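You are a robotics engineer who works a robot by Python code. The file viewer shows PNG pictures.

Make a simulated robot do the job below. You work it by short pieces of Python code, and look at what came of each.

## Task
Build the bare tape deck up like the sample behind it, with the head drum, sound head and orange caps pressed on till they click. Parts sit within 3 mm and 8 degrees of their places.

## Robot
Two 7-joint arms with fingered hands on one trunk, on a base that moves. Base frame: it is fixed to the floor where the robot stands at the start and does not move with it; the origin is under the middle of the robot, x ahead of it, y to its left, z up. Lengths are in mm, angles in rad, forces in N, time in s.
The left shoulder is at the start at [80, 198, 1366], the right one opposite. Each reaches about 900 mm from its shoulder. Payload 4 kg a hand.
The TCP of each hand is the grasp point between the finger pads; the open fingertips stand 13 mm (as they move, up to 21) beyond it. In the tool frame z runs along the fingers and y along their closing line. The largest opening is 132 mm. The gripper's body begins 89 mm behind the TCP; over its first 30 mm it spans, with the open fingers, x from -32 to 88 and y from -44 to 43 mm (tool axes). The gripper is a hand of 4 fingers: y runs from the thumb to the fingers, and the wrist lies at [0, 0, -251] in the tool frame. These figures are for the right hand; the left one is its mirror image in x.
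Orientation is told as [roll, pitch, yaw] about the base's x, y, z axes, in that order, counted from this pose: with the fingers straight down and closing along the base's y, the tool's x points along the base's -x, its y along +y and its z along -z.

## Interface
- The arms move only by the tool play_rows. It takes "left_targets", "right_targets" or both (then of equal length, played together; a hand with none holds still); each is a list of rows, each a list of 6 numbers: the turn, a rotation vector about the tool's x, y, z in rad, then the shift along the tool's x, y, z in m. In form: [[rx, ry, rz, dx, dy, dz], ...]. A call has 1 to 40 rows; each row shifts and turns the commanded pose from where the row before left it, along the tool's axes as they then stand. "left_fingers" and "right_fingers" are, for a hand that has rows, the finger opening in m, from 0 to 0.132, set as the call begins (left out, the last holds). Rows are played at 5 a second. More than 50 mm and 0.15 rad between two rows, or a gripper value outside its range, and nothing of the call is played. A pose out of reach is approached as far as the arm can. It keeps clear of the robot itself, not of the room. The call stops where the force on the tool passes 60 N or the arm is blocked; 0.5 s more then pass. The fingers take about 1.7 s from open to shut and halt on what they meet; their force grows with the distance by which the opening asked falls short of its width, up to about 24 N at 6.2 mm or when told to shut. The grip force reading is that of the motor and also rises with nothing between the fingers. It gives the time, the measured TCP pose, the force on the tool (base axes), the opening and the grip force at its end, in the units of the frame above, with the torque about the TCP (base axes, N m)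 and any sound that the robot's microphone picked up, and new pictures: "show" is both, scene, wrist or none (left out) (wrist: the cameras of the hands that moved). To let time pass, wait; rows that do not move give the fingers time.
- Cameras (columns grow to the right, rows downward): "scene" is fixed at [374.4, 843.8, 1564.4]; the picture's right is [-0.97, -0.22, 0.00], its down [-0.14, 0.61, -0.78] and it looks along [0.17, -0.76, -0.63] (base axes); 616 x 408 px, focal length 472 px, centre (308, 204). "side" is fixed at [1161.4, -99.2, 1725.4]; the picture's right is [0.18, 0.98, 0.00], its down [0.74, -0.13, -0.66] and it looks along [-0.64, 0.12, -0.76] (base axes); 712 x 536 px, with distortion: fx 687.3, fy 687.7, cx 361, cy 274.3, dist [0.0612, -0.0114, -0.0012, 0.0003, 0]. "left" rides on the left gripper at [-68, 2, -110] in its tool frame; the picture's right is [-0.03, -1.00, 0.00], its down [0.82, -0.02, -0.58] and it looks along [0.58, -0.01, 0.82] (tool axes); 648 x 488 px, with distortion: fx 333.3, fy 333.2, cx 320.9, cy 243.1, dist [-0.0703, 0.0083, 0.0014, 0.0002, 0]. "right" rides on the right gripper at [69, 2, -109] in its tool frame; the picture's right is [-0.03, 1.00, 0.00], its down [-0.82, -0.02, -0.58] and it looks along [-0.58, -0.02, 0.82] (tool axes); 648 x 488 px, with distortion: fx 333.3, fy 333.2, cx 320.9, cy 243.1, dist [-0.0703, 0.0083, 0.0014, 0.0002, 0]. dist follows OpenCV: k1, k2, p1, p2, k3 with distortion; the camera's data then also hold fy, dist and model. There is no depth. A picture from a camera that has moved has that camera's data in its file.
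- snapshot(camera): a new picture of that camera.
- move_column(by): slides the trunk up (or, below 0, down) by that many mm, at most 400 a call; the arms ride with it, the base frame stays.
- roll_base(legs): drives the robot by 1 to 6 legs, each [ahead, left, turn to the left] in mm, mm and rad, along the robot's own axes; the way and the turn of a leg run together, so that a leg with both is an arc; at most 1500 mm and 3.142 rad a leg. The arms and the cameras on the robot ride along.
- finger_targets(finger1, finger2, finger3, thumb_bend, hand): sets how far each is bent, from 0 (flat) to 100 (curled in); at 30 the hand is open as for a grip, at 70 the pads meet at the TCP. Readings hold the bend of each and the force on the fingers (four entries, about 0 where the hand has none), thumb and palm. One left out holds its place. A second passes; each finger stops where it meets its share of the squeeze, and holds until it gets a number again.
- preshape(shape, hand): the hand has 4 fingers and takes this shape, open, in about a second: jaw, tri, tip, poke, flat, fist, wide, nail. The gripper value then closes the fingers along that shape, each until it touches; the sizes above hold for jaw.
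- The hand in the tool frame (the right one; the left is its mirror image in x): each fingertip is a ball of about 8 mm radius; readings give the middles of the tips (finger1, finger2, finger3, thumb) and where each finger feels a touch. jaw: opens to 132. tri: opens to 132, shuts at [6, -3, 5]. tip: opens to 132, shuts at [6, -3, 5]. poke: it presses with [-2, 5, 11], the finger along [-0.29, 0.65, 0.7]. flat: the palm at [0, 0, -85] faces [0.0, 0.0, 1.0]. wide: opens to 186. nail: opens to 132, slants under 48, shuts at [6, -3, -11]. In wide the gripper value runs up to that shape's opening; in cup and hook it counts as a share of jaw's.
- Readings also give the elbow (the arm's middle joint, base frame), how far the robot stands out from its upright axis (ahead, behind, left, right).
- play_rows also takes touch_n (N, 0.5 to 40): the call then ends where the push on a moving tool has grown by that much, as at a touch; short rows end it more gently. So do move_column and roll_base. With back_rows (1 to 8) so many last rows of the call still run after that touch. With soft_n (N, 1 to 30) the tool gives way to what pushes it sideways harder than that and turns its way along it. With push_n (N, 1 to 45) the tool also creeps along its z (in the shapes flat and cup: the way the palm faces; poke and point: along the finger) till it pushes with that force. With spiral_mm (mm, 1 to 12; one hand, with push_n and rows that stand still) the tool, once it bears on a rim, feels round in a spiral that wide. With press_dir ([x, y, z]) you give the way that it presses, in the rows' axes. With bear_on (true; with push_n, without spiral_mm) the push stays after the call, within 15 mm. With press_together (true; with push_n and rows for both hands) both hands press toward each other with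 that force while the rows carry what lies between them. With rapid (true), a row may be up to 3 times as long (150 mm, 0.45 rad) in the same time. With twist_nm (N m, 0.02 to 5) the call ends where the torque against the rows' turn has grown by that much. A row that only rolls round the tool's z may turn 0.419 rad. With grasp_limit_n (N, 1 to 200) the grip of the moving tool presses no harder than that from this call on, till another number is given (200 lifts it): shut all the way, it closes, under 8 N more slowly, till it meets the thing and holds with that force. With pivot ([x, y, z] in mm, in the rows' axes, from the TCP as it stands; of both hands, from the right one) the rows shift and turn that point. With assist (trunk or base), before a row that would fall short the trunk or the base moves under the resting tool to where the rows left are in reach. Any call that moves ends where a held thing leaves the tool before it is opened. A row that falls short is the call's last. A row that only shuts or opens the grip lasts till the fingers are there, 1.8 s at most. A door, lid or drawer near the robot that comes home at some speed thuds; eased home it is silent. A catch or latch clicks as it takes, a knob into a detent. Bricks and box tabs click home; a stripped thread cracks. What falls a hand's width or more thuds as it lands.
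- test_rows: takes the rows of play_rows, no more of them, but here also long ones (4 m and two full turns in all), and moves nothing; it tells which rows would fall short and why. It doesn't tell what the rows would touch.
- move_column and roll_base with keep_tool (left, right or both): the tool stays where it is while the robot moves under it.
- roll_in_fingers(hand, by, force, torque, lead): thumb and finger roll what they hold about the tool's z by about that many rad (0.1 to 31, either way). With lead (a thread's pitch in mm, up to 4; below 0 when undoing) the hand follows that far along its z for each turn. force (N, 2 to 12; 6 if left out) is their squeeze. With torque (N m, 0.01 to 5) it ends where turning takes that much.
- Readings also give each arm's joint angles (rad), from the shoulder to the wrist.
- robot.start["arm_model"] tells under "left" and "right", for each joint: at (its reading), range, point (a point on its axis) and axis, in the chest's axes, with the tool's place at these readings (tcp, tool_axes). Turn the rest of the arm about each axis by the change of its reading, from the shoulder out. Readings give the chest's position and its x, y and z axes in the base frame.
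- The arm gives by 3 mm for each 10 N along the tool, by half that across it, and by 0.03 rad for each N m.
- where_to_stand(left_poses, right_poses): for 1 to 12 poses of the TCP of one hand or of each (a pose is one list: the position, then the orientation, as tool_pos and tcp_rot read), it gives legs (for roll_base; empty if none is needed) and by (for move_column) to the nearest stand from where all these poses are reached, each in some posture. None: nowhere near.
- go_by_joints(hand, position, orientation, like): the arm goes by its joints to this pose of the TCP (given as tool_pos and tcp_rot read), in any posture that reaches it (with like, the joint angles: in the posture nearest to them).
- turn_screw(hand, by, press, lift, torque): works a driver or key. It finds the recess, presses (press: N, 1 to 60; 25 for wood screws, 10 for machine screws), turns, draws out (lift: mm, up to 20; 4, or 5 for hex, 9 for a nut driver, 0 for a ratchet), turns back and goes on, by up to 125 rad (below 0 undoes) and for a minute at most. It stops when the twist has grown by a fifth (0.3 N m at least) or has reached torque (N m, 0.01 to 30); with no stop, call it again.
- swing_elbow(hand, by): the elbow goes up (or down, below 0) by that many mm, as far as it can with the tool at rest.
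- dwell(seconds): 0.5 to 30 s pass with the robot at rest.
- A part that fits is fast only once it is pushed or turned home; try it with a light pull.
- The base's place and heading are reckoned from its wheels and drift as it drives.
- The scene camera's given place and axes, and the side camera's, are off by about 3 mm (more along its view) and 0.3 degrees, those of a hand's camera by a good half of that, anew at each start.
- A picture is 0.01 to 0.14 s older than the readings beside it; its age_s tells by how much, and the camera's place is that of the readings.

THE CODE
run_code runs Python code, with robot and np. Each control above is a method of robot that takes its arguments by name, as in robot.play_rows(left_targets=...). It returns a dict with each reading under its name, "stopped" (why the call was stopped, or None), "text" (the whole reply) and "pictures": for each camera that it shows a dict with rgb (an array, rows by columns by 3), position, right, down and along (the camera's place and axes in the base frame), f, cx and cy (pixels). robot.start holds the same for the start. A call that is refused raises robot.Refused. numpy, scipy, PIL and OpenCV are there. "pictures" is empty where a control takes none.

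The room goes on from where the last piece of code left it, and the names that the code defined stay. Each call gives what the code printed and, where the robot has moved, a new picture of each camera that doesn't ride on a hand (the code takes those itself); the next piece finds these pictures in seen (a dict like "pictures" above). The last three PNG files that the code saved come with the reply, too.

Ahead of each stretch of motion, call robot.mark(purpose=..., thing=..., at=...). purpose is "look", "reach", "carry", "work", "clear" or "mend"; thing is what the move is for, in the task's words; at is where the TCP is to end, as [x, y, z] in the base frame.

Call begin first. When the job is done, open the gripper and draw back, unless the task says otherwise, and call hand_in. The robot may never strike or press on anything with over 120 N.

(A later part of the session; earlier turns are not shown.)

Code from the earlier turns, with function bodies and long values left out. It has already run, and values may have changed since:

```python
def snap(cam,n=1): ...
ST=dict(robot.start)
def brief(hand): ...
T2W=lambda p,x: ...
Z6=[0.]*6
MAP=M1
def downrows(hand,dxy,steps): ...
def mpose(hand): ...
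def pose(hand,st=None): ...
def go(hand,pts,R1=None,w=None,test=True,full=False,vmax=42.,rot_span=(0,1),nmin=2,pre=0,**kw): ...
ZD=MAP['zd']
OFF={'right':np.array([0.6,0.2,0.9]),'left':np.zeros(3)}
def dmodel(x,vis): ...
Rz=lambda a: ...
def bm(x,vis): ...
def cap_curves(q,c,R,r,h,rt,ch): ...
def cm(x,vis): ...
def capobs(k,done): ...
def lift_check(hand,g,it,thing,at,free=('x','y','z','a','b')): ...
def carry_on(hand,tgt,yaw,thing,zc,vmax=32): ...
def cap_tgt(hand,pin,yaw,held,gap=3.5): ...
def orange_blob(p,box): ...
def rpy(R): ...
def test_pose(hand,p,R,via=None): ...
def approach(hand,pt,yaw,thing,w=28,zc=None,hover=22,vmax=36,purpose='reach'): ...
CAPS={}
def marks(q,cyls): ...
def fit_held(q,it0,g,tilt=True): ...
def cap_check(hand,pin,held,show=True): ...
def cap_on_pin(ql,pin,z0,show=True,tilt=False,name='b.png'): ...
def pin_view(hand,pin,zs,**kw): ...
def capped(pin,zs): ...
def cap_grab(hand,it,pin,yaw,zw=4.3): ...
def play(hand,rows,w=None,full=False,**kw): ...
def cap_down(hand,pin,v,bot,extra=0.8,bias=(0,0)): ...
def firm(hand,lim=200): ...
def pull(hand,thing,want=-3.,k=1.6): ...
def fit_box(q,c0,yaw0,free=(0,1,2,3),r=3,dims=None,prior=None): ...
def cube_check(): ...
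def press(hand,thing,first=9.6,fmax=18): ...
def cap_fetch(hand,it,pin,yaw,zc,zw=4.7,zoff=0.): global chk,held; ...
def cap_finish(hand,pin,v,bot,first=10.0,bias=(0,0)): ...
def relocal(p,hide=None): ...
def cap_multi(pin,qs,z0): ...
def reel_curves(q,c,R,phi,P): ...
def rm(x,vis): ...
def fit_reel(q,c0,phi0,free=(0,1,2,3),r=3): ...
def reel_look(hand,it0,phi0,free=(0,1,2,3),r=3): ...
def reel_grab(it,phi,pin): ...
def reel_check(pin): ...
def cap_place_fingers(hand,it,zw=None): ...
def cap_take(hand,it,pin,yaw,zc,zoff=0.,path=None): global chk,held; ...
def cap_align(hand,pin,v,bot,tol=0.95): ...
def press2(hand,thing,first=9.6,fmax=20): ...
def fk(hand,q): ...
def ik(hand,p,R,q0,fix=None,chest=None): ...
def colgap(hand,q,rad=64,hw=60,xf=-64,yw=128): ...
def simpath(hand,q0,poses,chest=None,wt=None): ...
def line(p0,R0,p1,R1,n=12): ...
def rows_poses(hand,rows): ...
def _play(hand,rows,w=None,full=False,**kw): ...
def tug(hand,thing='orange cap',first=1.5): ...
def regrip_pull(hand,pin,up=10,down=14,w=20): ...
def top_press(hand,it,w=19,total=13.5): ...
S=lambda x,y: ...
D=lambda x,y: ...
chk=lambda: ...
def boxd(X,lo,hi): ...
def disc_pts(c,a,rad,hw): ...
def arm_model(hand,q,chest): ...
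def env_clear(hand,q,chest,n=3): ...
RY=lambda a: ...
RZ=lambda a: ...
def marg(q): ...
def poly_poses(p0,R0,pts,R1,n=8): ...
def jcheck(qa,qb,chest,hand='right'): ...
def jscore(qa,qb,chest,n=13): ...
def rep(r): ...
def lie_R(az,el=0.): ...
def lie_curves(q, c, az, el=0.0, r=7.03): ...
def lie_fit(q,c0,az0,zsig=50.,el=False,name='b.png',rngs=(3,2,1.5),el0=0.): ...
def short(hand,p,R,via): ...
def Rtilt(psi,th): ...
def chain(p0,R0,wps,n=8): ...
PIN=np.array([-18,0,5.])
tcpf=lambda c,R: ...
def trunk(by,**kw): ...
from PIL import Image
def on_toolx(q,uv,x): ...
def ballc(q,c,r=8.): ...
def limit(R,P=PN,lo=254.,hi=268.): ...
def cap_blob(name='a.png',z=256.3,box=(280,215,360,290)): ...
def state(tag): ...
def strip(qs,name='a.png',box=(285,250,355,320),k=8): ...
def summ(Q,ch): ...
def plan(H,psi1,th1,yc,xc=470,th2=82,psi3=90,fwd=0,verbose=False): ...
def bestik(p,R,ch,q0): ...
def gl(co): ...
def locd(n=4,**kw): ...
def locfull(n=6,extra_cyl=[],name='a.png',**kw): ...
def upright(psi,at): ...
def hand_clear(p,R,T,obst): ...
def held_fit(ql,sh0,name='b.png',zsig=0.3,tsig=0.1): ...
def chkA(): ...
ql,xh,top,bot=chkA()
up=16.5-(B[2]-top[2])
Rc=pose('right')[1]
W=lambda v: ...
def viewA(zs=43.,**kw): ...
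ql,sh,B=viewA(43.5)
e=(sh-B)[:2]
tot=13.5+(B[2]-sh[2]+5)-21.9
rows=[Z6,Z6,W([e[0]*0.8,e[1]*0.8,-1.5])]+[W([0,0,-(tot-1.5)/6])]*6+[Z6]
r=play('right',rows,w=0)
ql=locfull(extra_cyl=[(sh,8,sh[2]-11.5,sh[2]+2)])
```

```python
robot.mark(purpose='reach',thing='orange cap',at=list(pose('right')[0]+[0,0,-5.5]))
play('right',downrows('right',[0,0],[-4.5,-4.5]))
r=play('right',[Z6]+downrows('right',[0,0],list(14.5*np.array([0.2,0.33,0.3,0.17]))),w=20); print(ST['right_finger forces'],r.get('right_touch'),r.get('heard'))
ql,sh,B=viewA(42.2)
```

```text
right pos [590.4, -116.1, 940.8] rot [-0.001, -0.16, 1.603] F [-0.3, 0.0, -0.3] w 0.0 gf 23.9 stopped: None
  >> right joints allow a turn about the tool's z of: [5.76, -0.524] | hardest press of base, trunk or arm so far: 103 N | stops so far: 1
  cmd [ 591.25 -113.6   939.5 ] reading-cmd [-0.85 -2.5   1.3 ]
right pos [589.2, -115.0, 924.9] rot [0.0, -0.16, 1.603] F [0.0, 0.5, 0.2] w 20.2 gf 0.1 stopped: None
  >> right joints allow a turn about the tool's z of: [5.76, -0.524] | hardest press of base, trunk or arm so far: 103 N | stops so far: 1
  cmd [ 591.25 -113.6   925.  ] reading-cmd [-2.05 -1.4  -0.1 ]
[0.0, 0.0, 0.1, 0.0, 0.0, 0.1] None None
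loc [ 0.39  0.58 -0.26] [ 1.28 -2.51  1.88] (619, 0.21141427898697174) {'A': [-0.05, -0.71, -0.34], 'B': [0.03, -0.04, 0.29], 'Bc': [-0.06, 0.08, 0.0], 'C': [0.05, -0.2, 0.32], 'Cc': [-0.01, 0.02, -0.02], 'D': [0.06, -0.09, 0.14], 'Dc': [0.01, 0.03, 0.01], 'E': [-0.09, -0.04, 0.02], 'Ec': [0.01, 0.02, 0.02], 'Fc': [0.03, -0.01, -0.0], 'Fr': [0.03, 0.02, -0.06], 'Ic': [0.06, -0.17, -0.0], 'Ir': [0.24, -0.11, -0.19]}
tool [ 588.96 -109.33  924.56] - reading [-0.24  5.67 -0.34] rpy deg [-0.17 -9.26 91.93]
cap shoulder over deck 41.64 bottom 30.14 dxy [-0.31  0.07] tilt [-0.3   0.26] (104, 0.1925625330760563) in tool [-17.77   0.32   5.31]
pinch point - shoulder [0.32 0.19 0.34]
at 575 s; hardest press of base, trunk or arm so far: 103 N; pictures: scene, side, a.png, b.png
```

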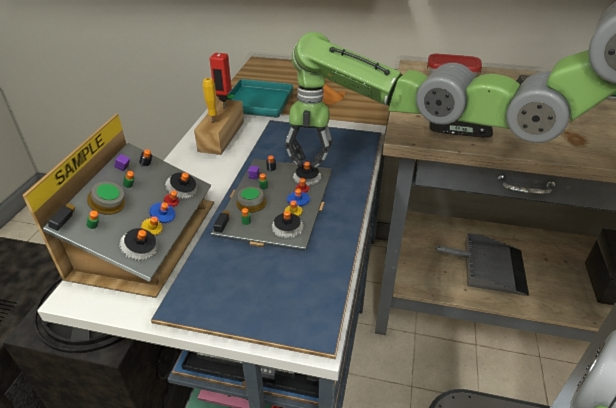

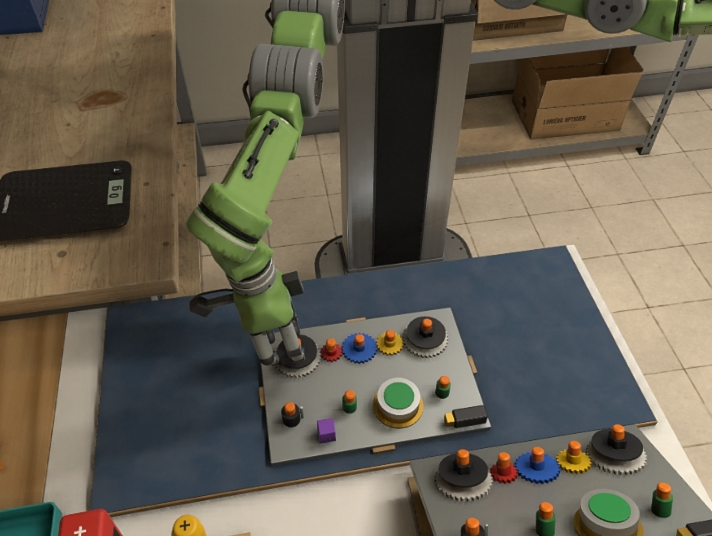

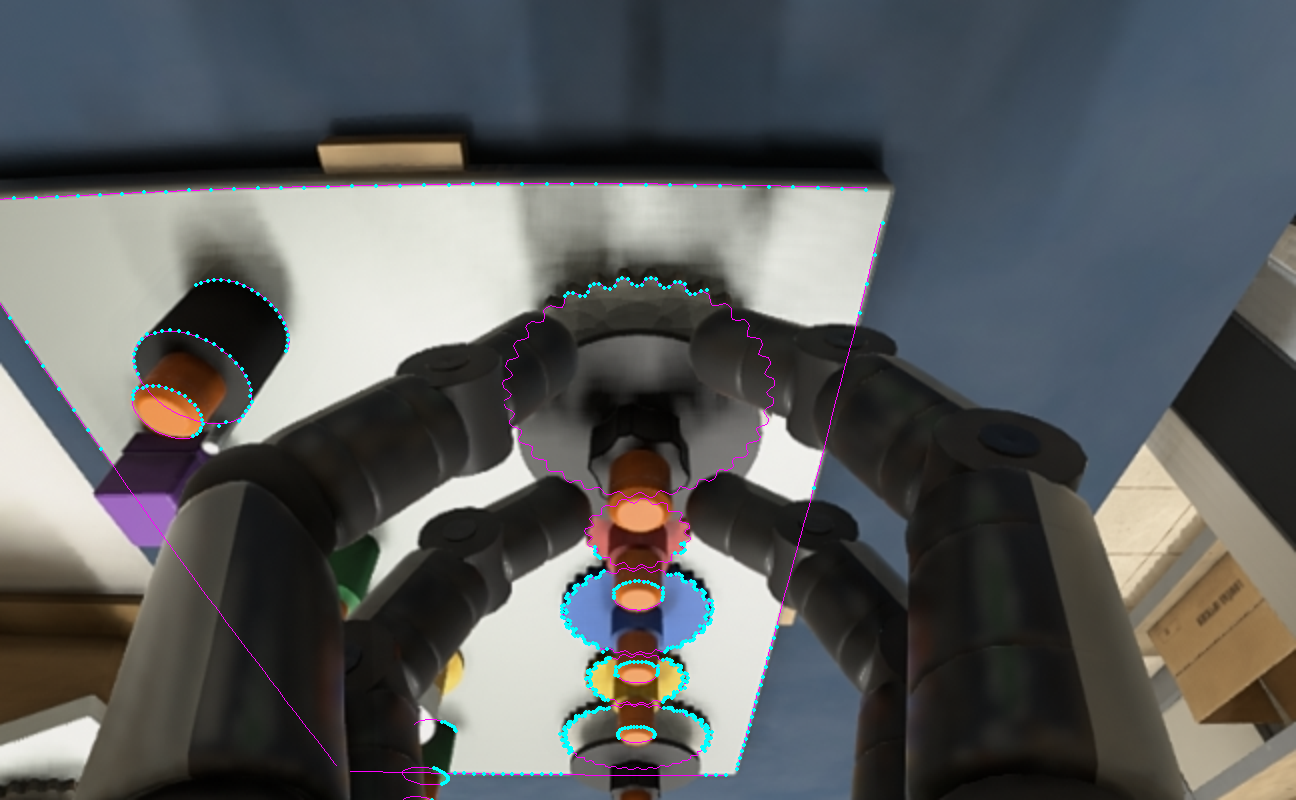

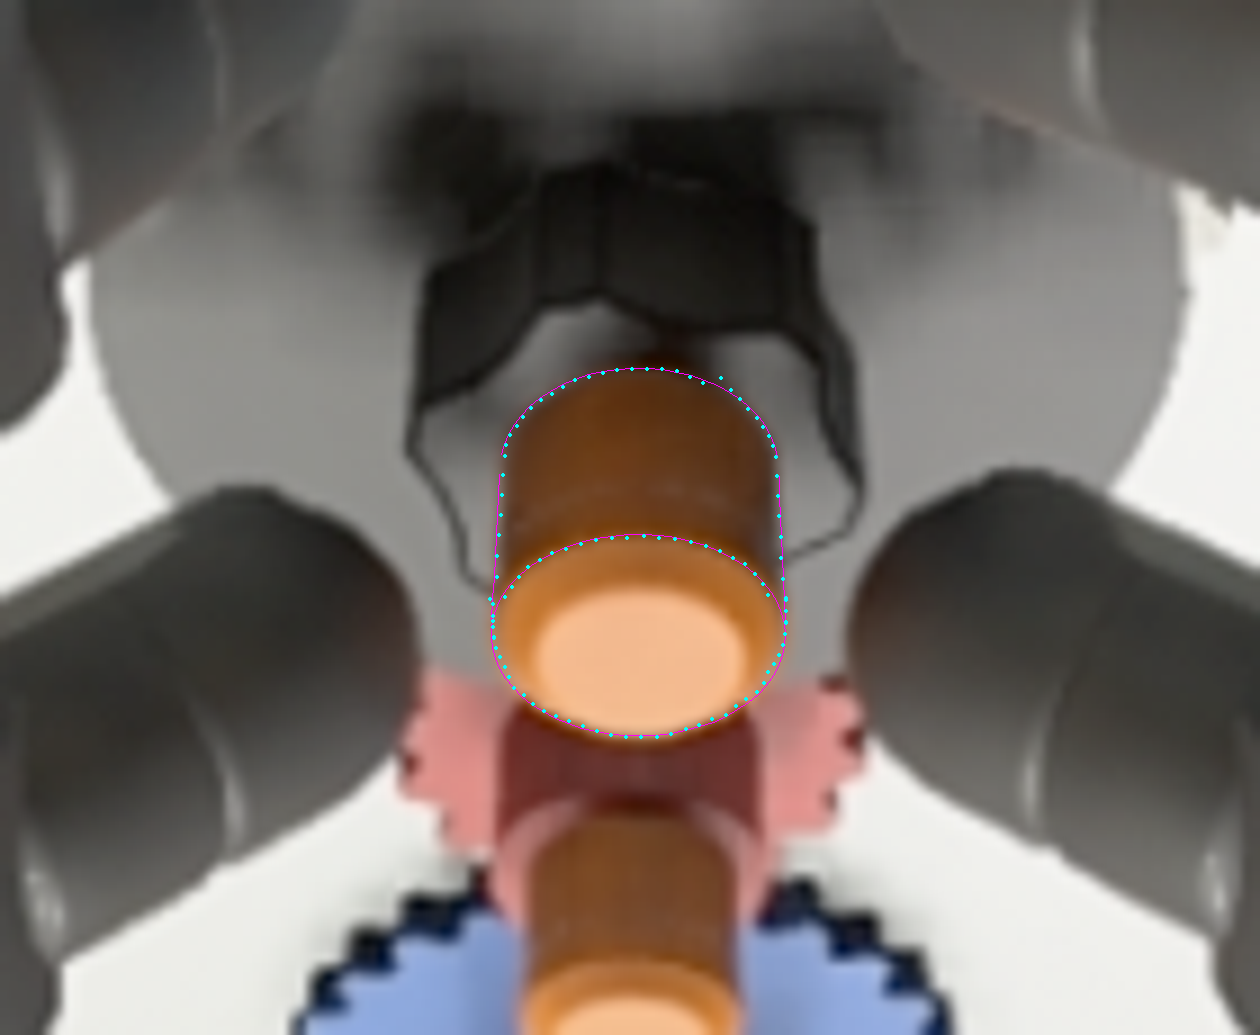

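```python
robot.mark(purpose='work',thing='orange cap',at=list(mpose('right')[0]))
r=play('right',[W([0,0,-1.2])]+[Z6]*4,w=0,grasp_limit_n=8); print(ST['right_finger forces'],r.get('right_touch'),r.get('right_mean force'),r.get('heard'))
ok=None if r.get('heard') else tug('right',first=1.3); print('holds',ok)
```

```text
right pos [590.3, -114.9, 923.9] rot [-0.001, -0.16, 1.603] F [0.6, 0.6, -1.4] w 4.1 gf 7.8 stopped: None
  >> right joints allow a turn about the tool's z of: [5.76, -0.524] | hardest press of base, trunk or arm so far: 103 N | stops so far: 1
  cmd [ 591.25 -113.6   923.8 ] reading-cmd [-0.95 -1.3   0.1 ]
[0.1, 6.5, 7.1, 0.0, 0.0, 0.0] [None, [-17.6, 7.8, 4.8], [-17.3, -6.1, 5.3], None] [0.15, 0.46, -0.09] None
right pos [590.4, -114.9, 924.3] rot [0.0, -0.159, 1.603] F [-0.1, 0.6, -1.3] w 3.7 gf 8.1 stopped: None
  >> right joints allow a turn about the tool's z of: [5.76, -0.524] | hardest press of base, trunk or arm so far: 103 N | stops so far: 1
  cmd [ 591.26 -113.8   925.08] reading-cmd [-0.86 -1.1  -0.78]
[0.0, 6.7, 6.9, 0.0, 0.0, 0.0] [0.49, 0.8, -2.48] None
holds True
at 577 s; hardest press of base, trunk or arm so far: 103 N; pictures: scene, side
```

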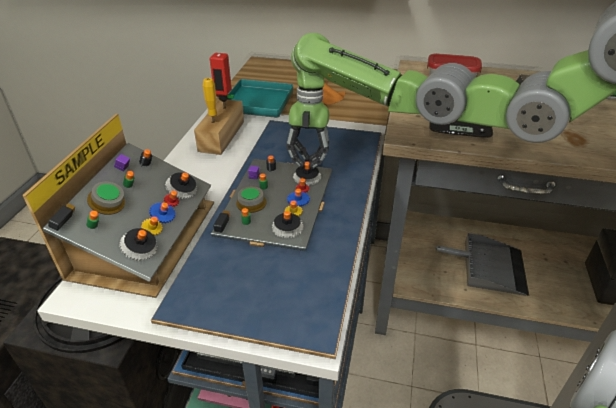

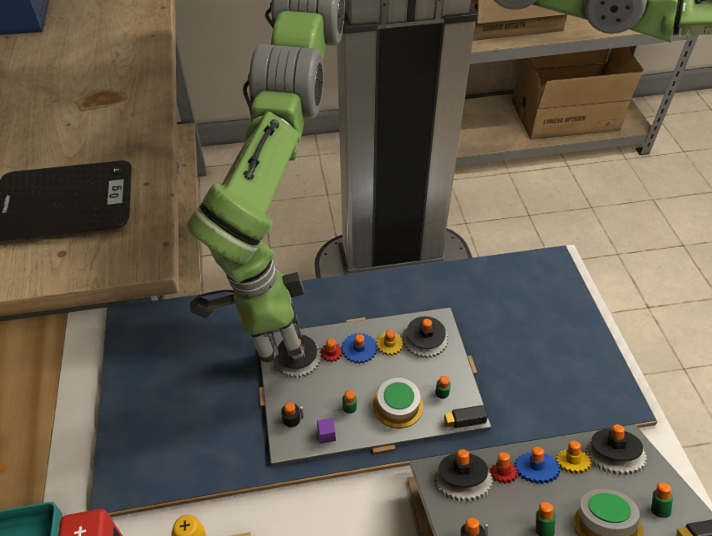

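```python
pc,Rc=pose('right'); end=np.array([500,-215,1060.])
robot.mark(purpose='clear',thing='orange cap',at=list(end))
r=play('right',[Z6,Z6]+[W([0,0,d_]) for d_ in (4,10,16)],w=26,grasp_limit_n=200); print(r.get('heard'),ST['right_finger forces'])
ql,sh,B=viewA(42.); capped('A',42.)
pc,Rc=pose('right')
r=go('right',[pc+[-8,-12,35],end],Rc,w=90,vmax=40); print(r.get('heard'),ST['right_joint angles'])
qf=locfull(name=None,coarse=4,sp=2.5)
Image.fromarray(qf['rgb']).resize((1296,976),Image.BICUBIC).save('a.png')
```

```text
right pos [589.6, -115.4, 955.1] rot [-0.001, -0.16, 1.603] F [0.1, -0.1, 0.6] w 26.5 gf 0.0 stopped: None
  >> right joints allow a turn about the tool's z of: [5.76, -0.698] | hardest press of base, trunk or arm so far: 103 N | stops so far: 1
  cmd [ 591.26 -113.8   955.08] reading-cmd [-1.66 -1.6   0.02]
None [0.1, 0.0, 0.0, 0.0, 0.0, 0.0]
loc [-1.16 -0.63 -0.86] [ 1.24 -3.01  1.41] (657, 0.19368276848448482) {'A': [-0.19, -0.78, 0.06], 'B': [0.07, -0.12, -0.06], 'Bc': [-0.01, 0.04, 0.0], 'C': [0.06, -0.15, -0.14], 'Cc': [-0.03, 0.02, -0.03], 'D': [0.09, -0.06, 0.15], 'Dc': [0.01, 0.05, 0.01], 'E': [-0.03, -0.03, -0.17], 'Ec': [-0.0, 0.02, 0.01], 'Fc': [0.02, -0.02, -0.0], 'Fr': [-0.03, -0.02, 0.0], 'Ic': [0.08, -0.17, -0.0], 'Ir': [0.28, -0.08, -0.22]}
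tool [ 588.42 -109.51  954.8 ] - reading [-1.18  5.89 -0.3 ] rpy deg [-0.25 -9.24 91.95]
cap shoulder over deck 41.55 bottom 30.05 dxy [-0.23  0.06] tilt [-0.4   0.44] (104, 0.1340709166101327) in tool [-13.04  -0.18  35.27]
pinch point - shoulder [-0.31  0.02 30.67]
right pos [498.4, -217.5, 1059.9] rot [-0.001, -0.16, 1.603] F [-0.1, 0.6, 0.1] w 88.2 gf 0.0 stopped: None
  >> right joints allow a turn about the tool's z of: [5.585, -0.524] | hardest press of base, trunk or arm so far: 103 N | stops so far: 1
  cmd [ 500. -215. 1060.] reading-cmd [-1.6 -2.5 -0.1]
None [0.553, 0.485, 1.286, 0.173, 1.337, -2.742, -2.489]
loc [-0.01 -1.51 -0.3 ] [ 1.6  -0.89  3.76] (647, 0.2667342293662271) {'A': [-0.12, -0.22, 0.44], 'Ac': [0.03, 0.04, -0.0], 'B': [0.03, -0.02, 0.07], 'Bc': [0.08, -0.0, -0.0], 'C': [0.04, -0.07, 0.41], 'Cc': [0.04, 0.03, -0.01], 'D': [0.1, -0.03, -1.12], 'Dc': [0.04, -0.0, 0.02], 'E': [0.01, -0.04, 0.58], 'Ec': [0.02, 0.06, 0.03], 'Hr': [-0.02, -0.01, 0.0], 'Ir': [0.01, 0.09, 0.05]}
tool [ 498.4  -211.88 1059.73] - reading [ 0.    5.62 -0.17] rpy deg [-0.2  -9.28 92.03]
at 581 s; hardest press of base, trunk or arm so far: 103 N; pictures: scene, side, b.png, a.png
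```

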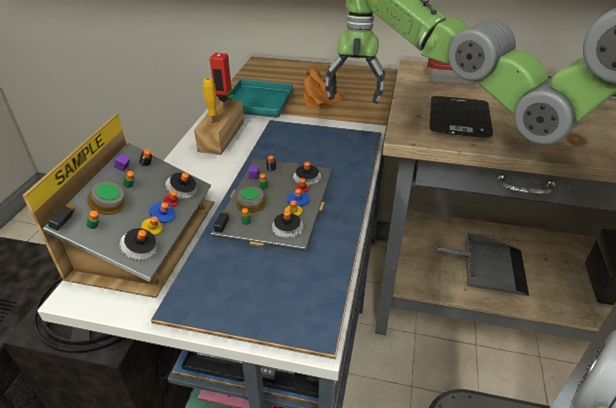

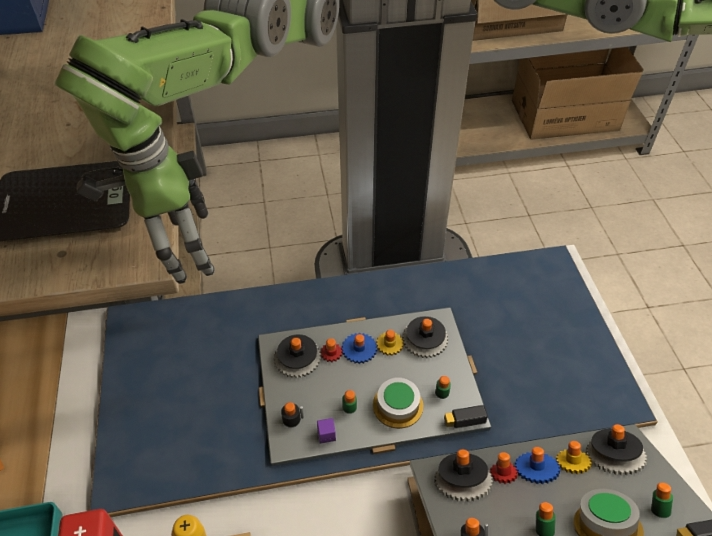

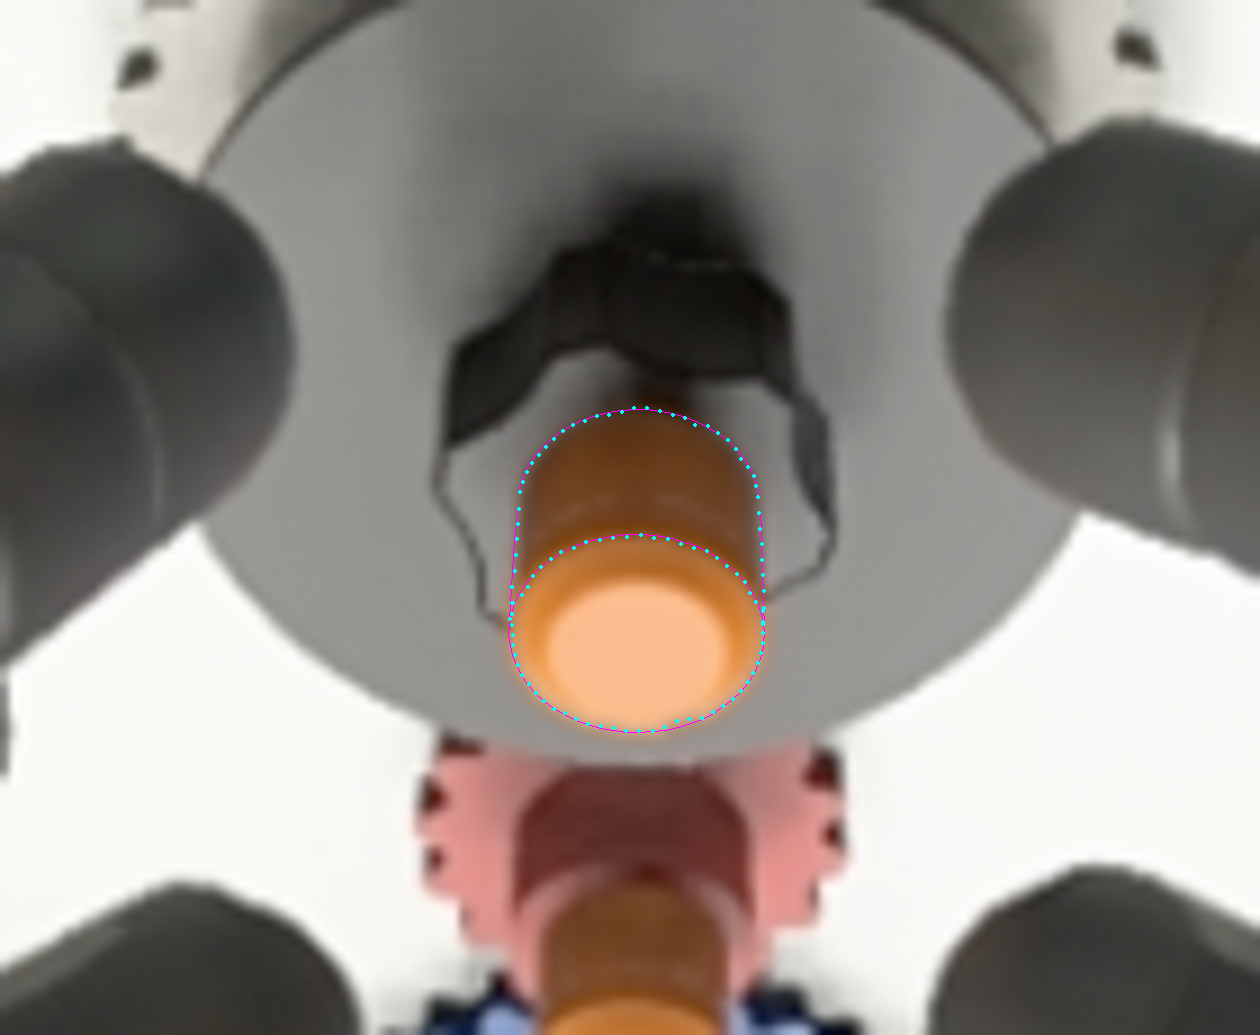

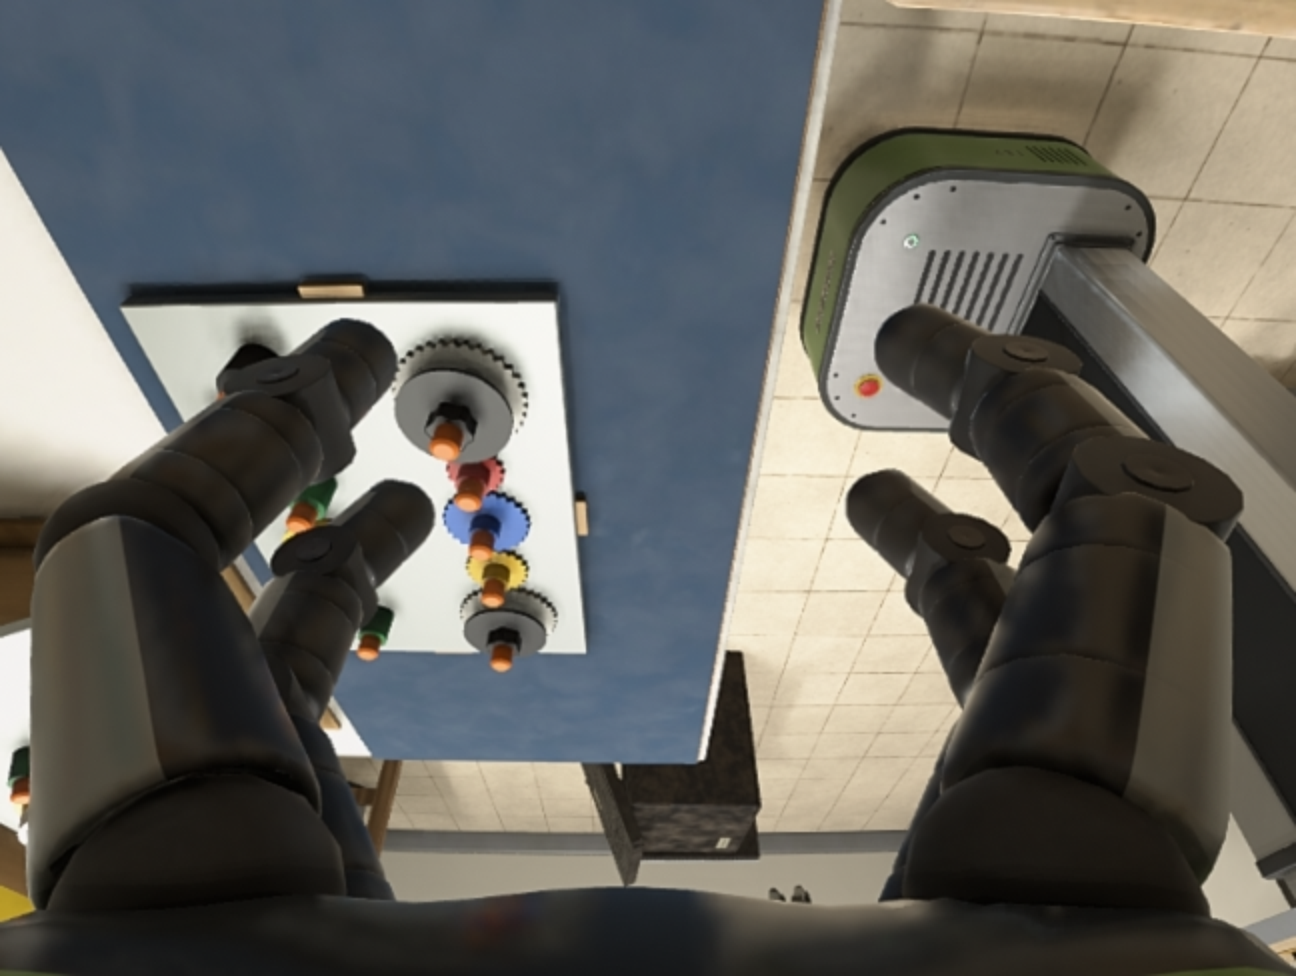

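```python
ps=snap('scene',12); pd_=snap('side',12)
A_=Image.fromarray(ps['rgb']).crop((30,130,345,295)).resize((1575,825),Image.LANCZOS); A_.save('a.png')
Image.fromarray(pd_['rgb']).crop((245,295,712,536)).resize((1635,844),Image.LANCZOS).save('b.png')
s0=robot.start['pictures']; print(list(s0))
o=Image.new('RGB',(1424,536+408)); o.paste(Image.fromarray(s0['scene']['rgb']),(0,0)); o.paste(Image.fromarray(ps['rgb']),(712,0)); o.paste(Image.fromarray(s0['side']['rgb']),(0,408)); o.paste(Image.fromarray(pd_['rgb']),(712,408)); o.save('c.png')
brief('left'); brief('right'); print(CAPS)
```

```text
['scene', 'right', 'left', 'side']
left pos [270.3, 793.3, 905.9] rot [0.0, 0.002, 0.424] F [-0.9, 0.3, 1.0] w 21.7 gf 0.0 stopped: None
right pos [498.4, -217.5, 1059.9] rot [-0.001, -0.16, 1.603] F [-0.1, 0.6, 0.1] w 88.2 gf 0.0 stopped: None
{'H': 34.9, 'I': 34.0, 'B': 27.6, 'F': 34.0, 'C': 27.6, 'D': 27.6, 'E': 42.0, 'A': 42.0}
at 581 s; hardest press of base, trunk or arm so far: 103 N; pictures: a.png, b.png, c.png
```

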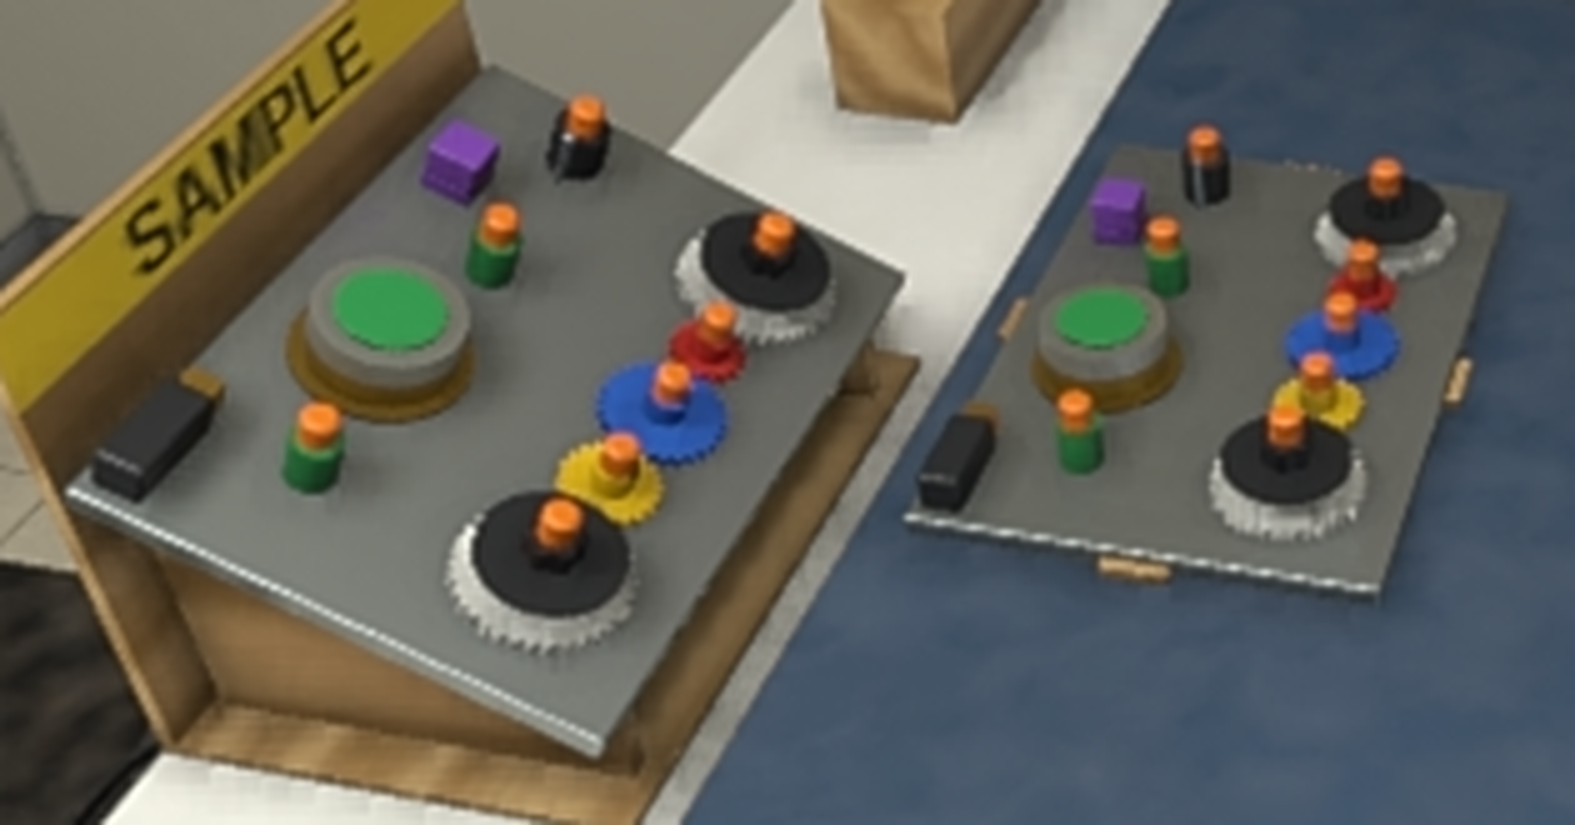

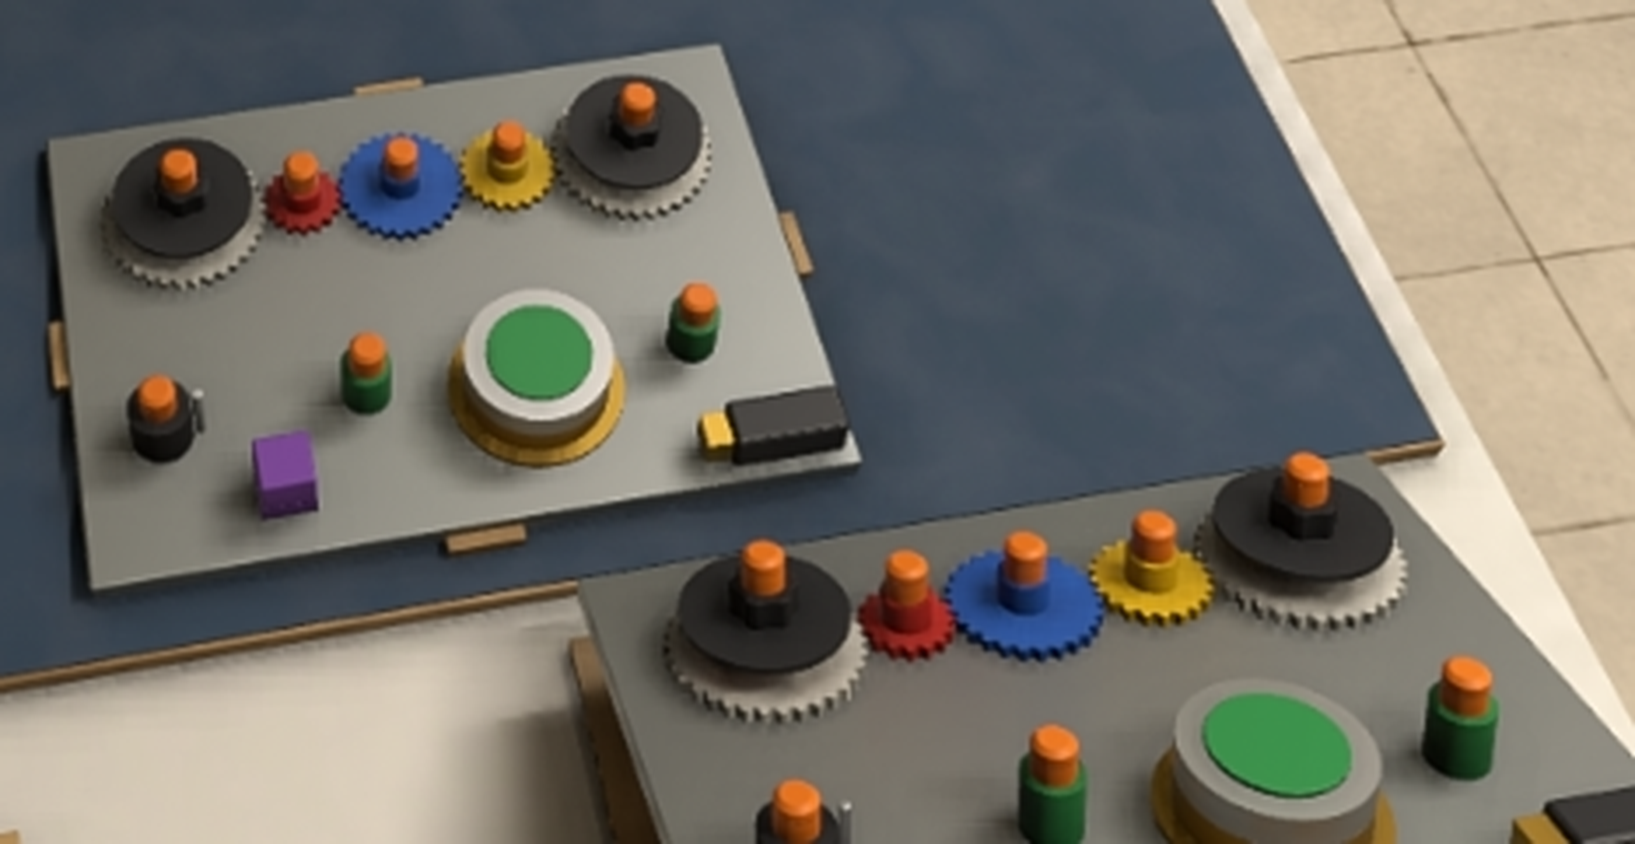

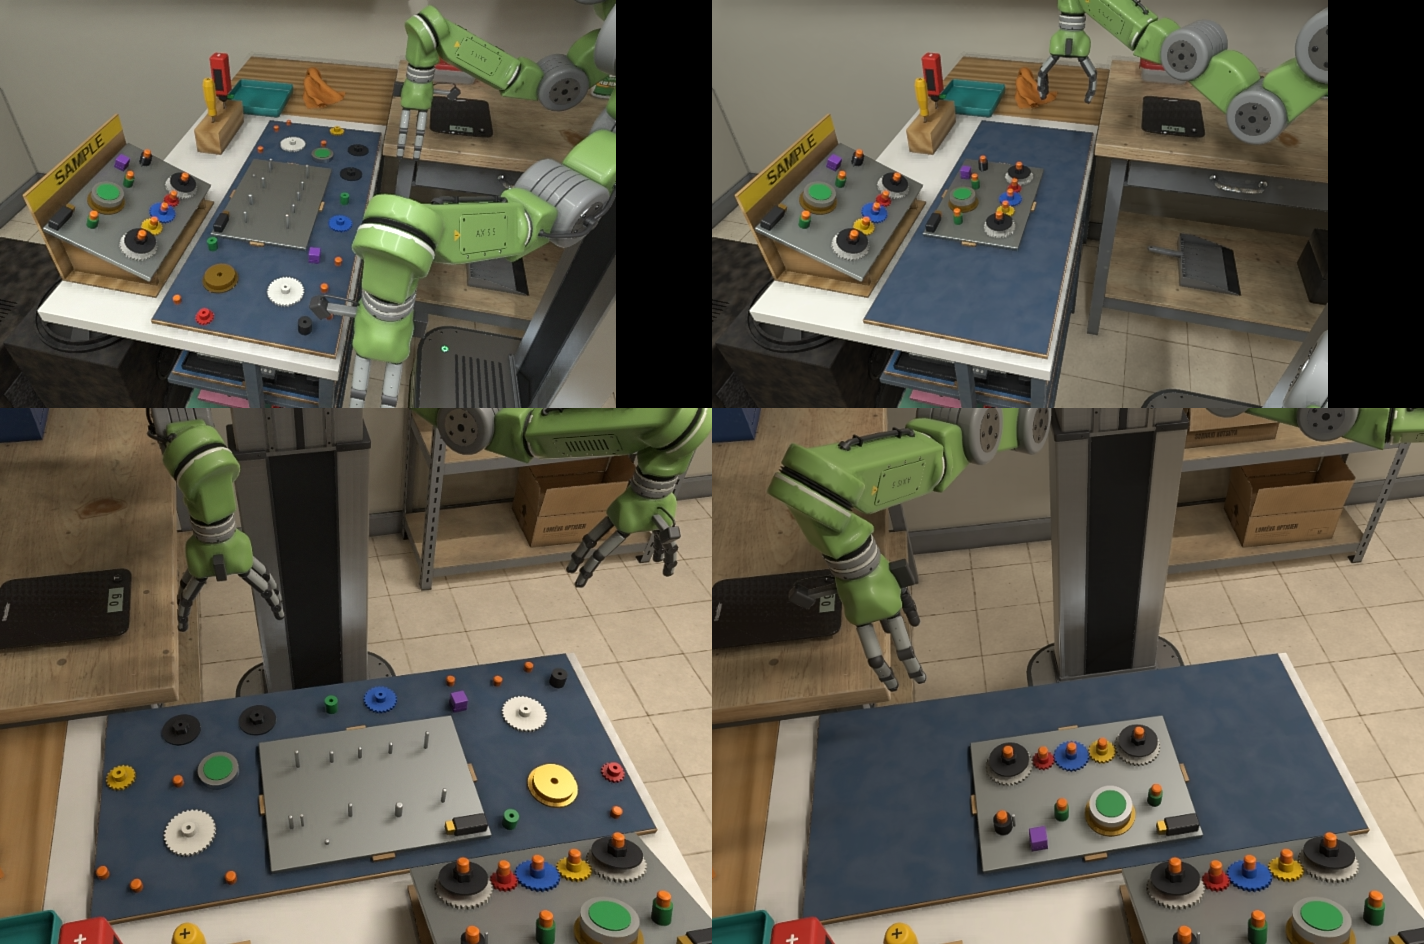

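Request:
hand_in()

```text
Handed in.
```

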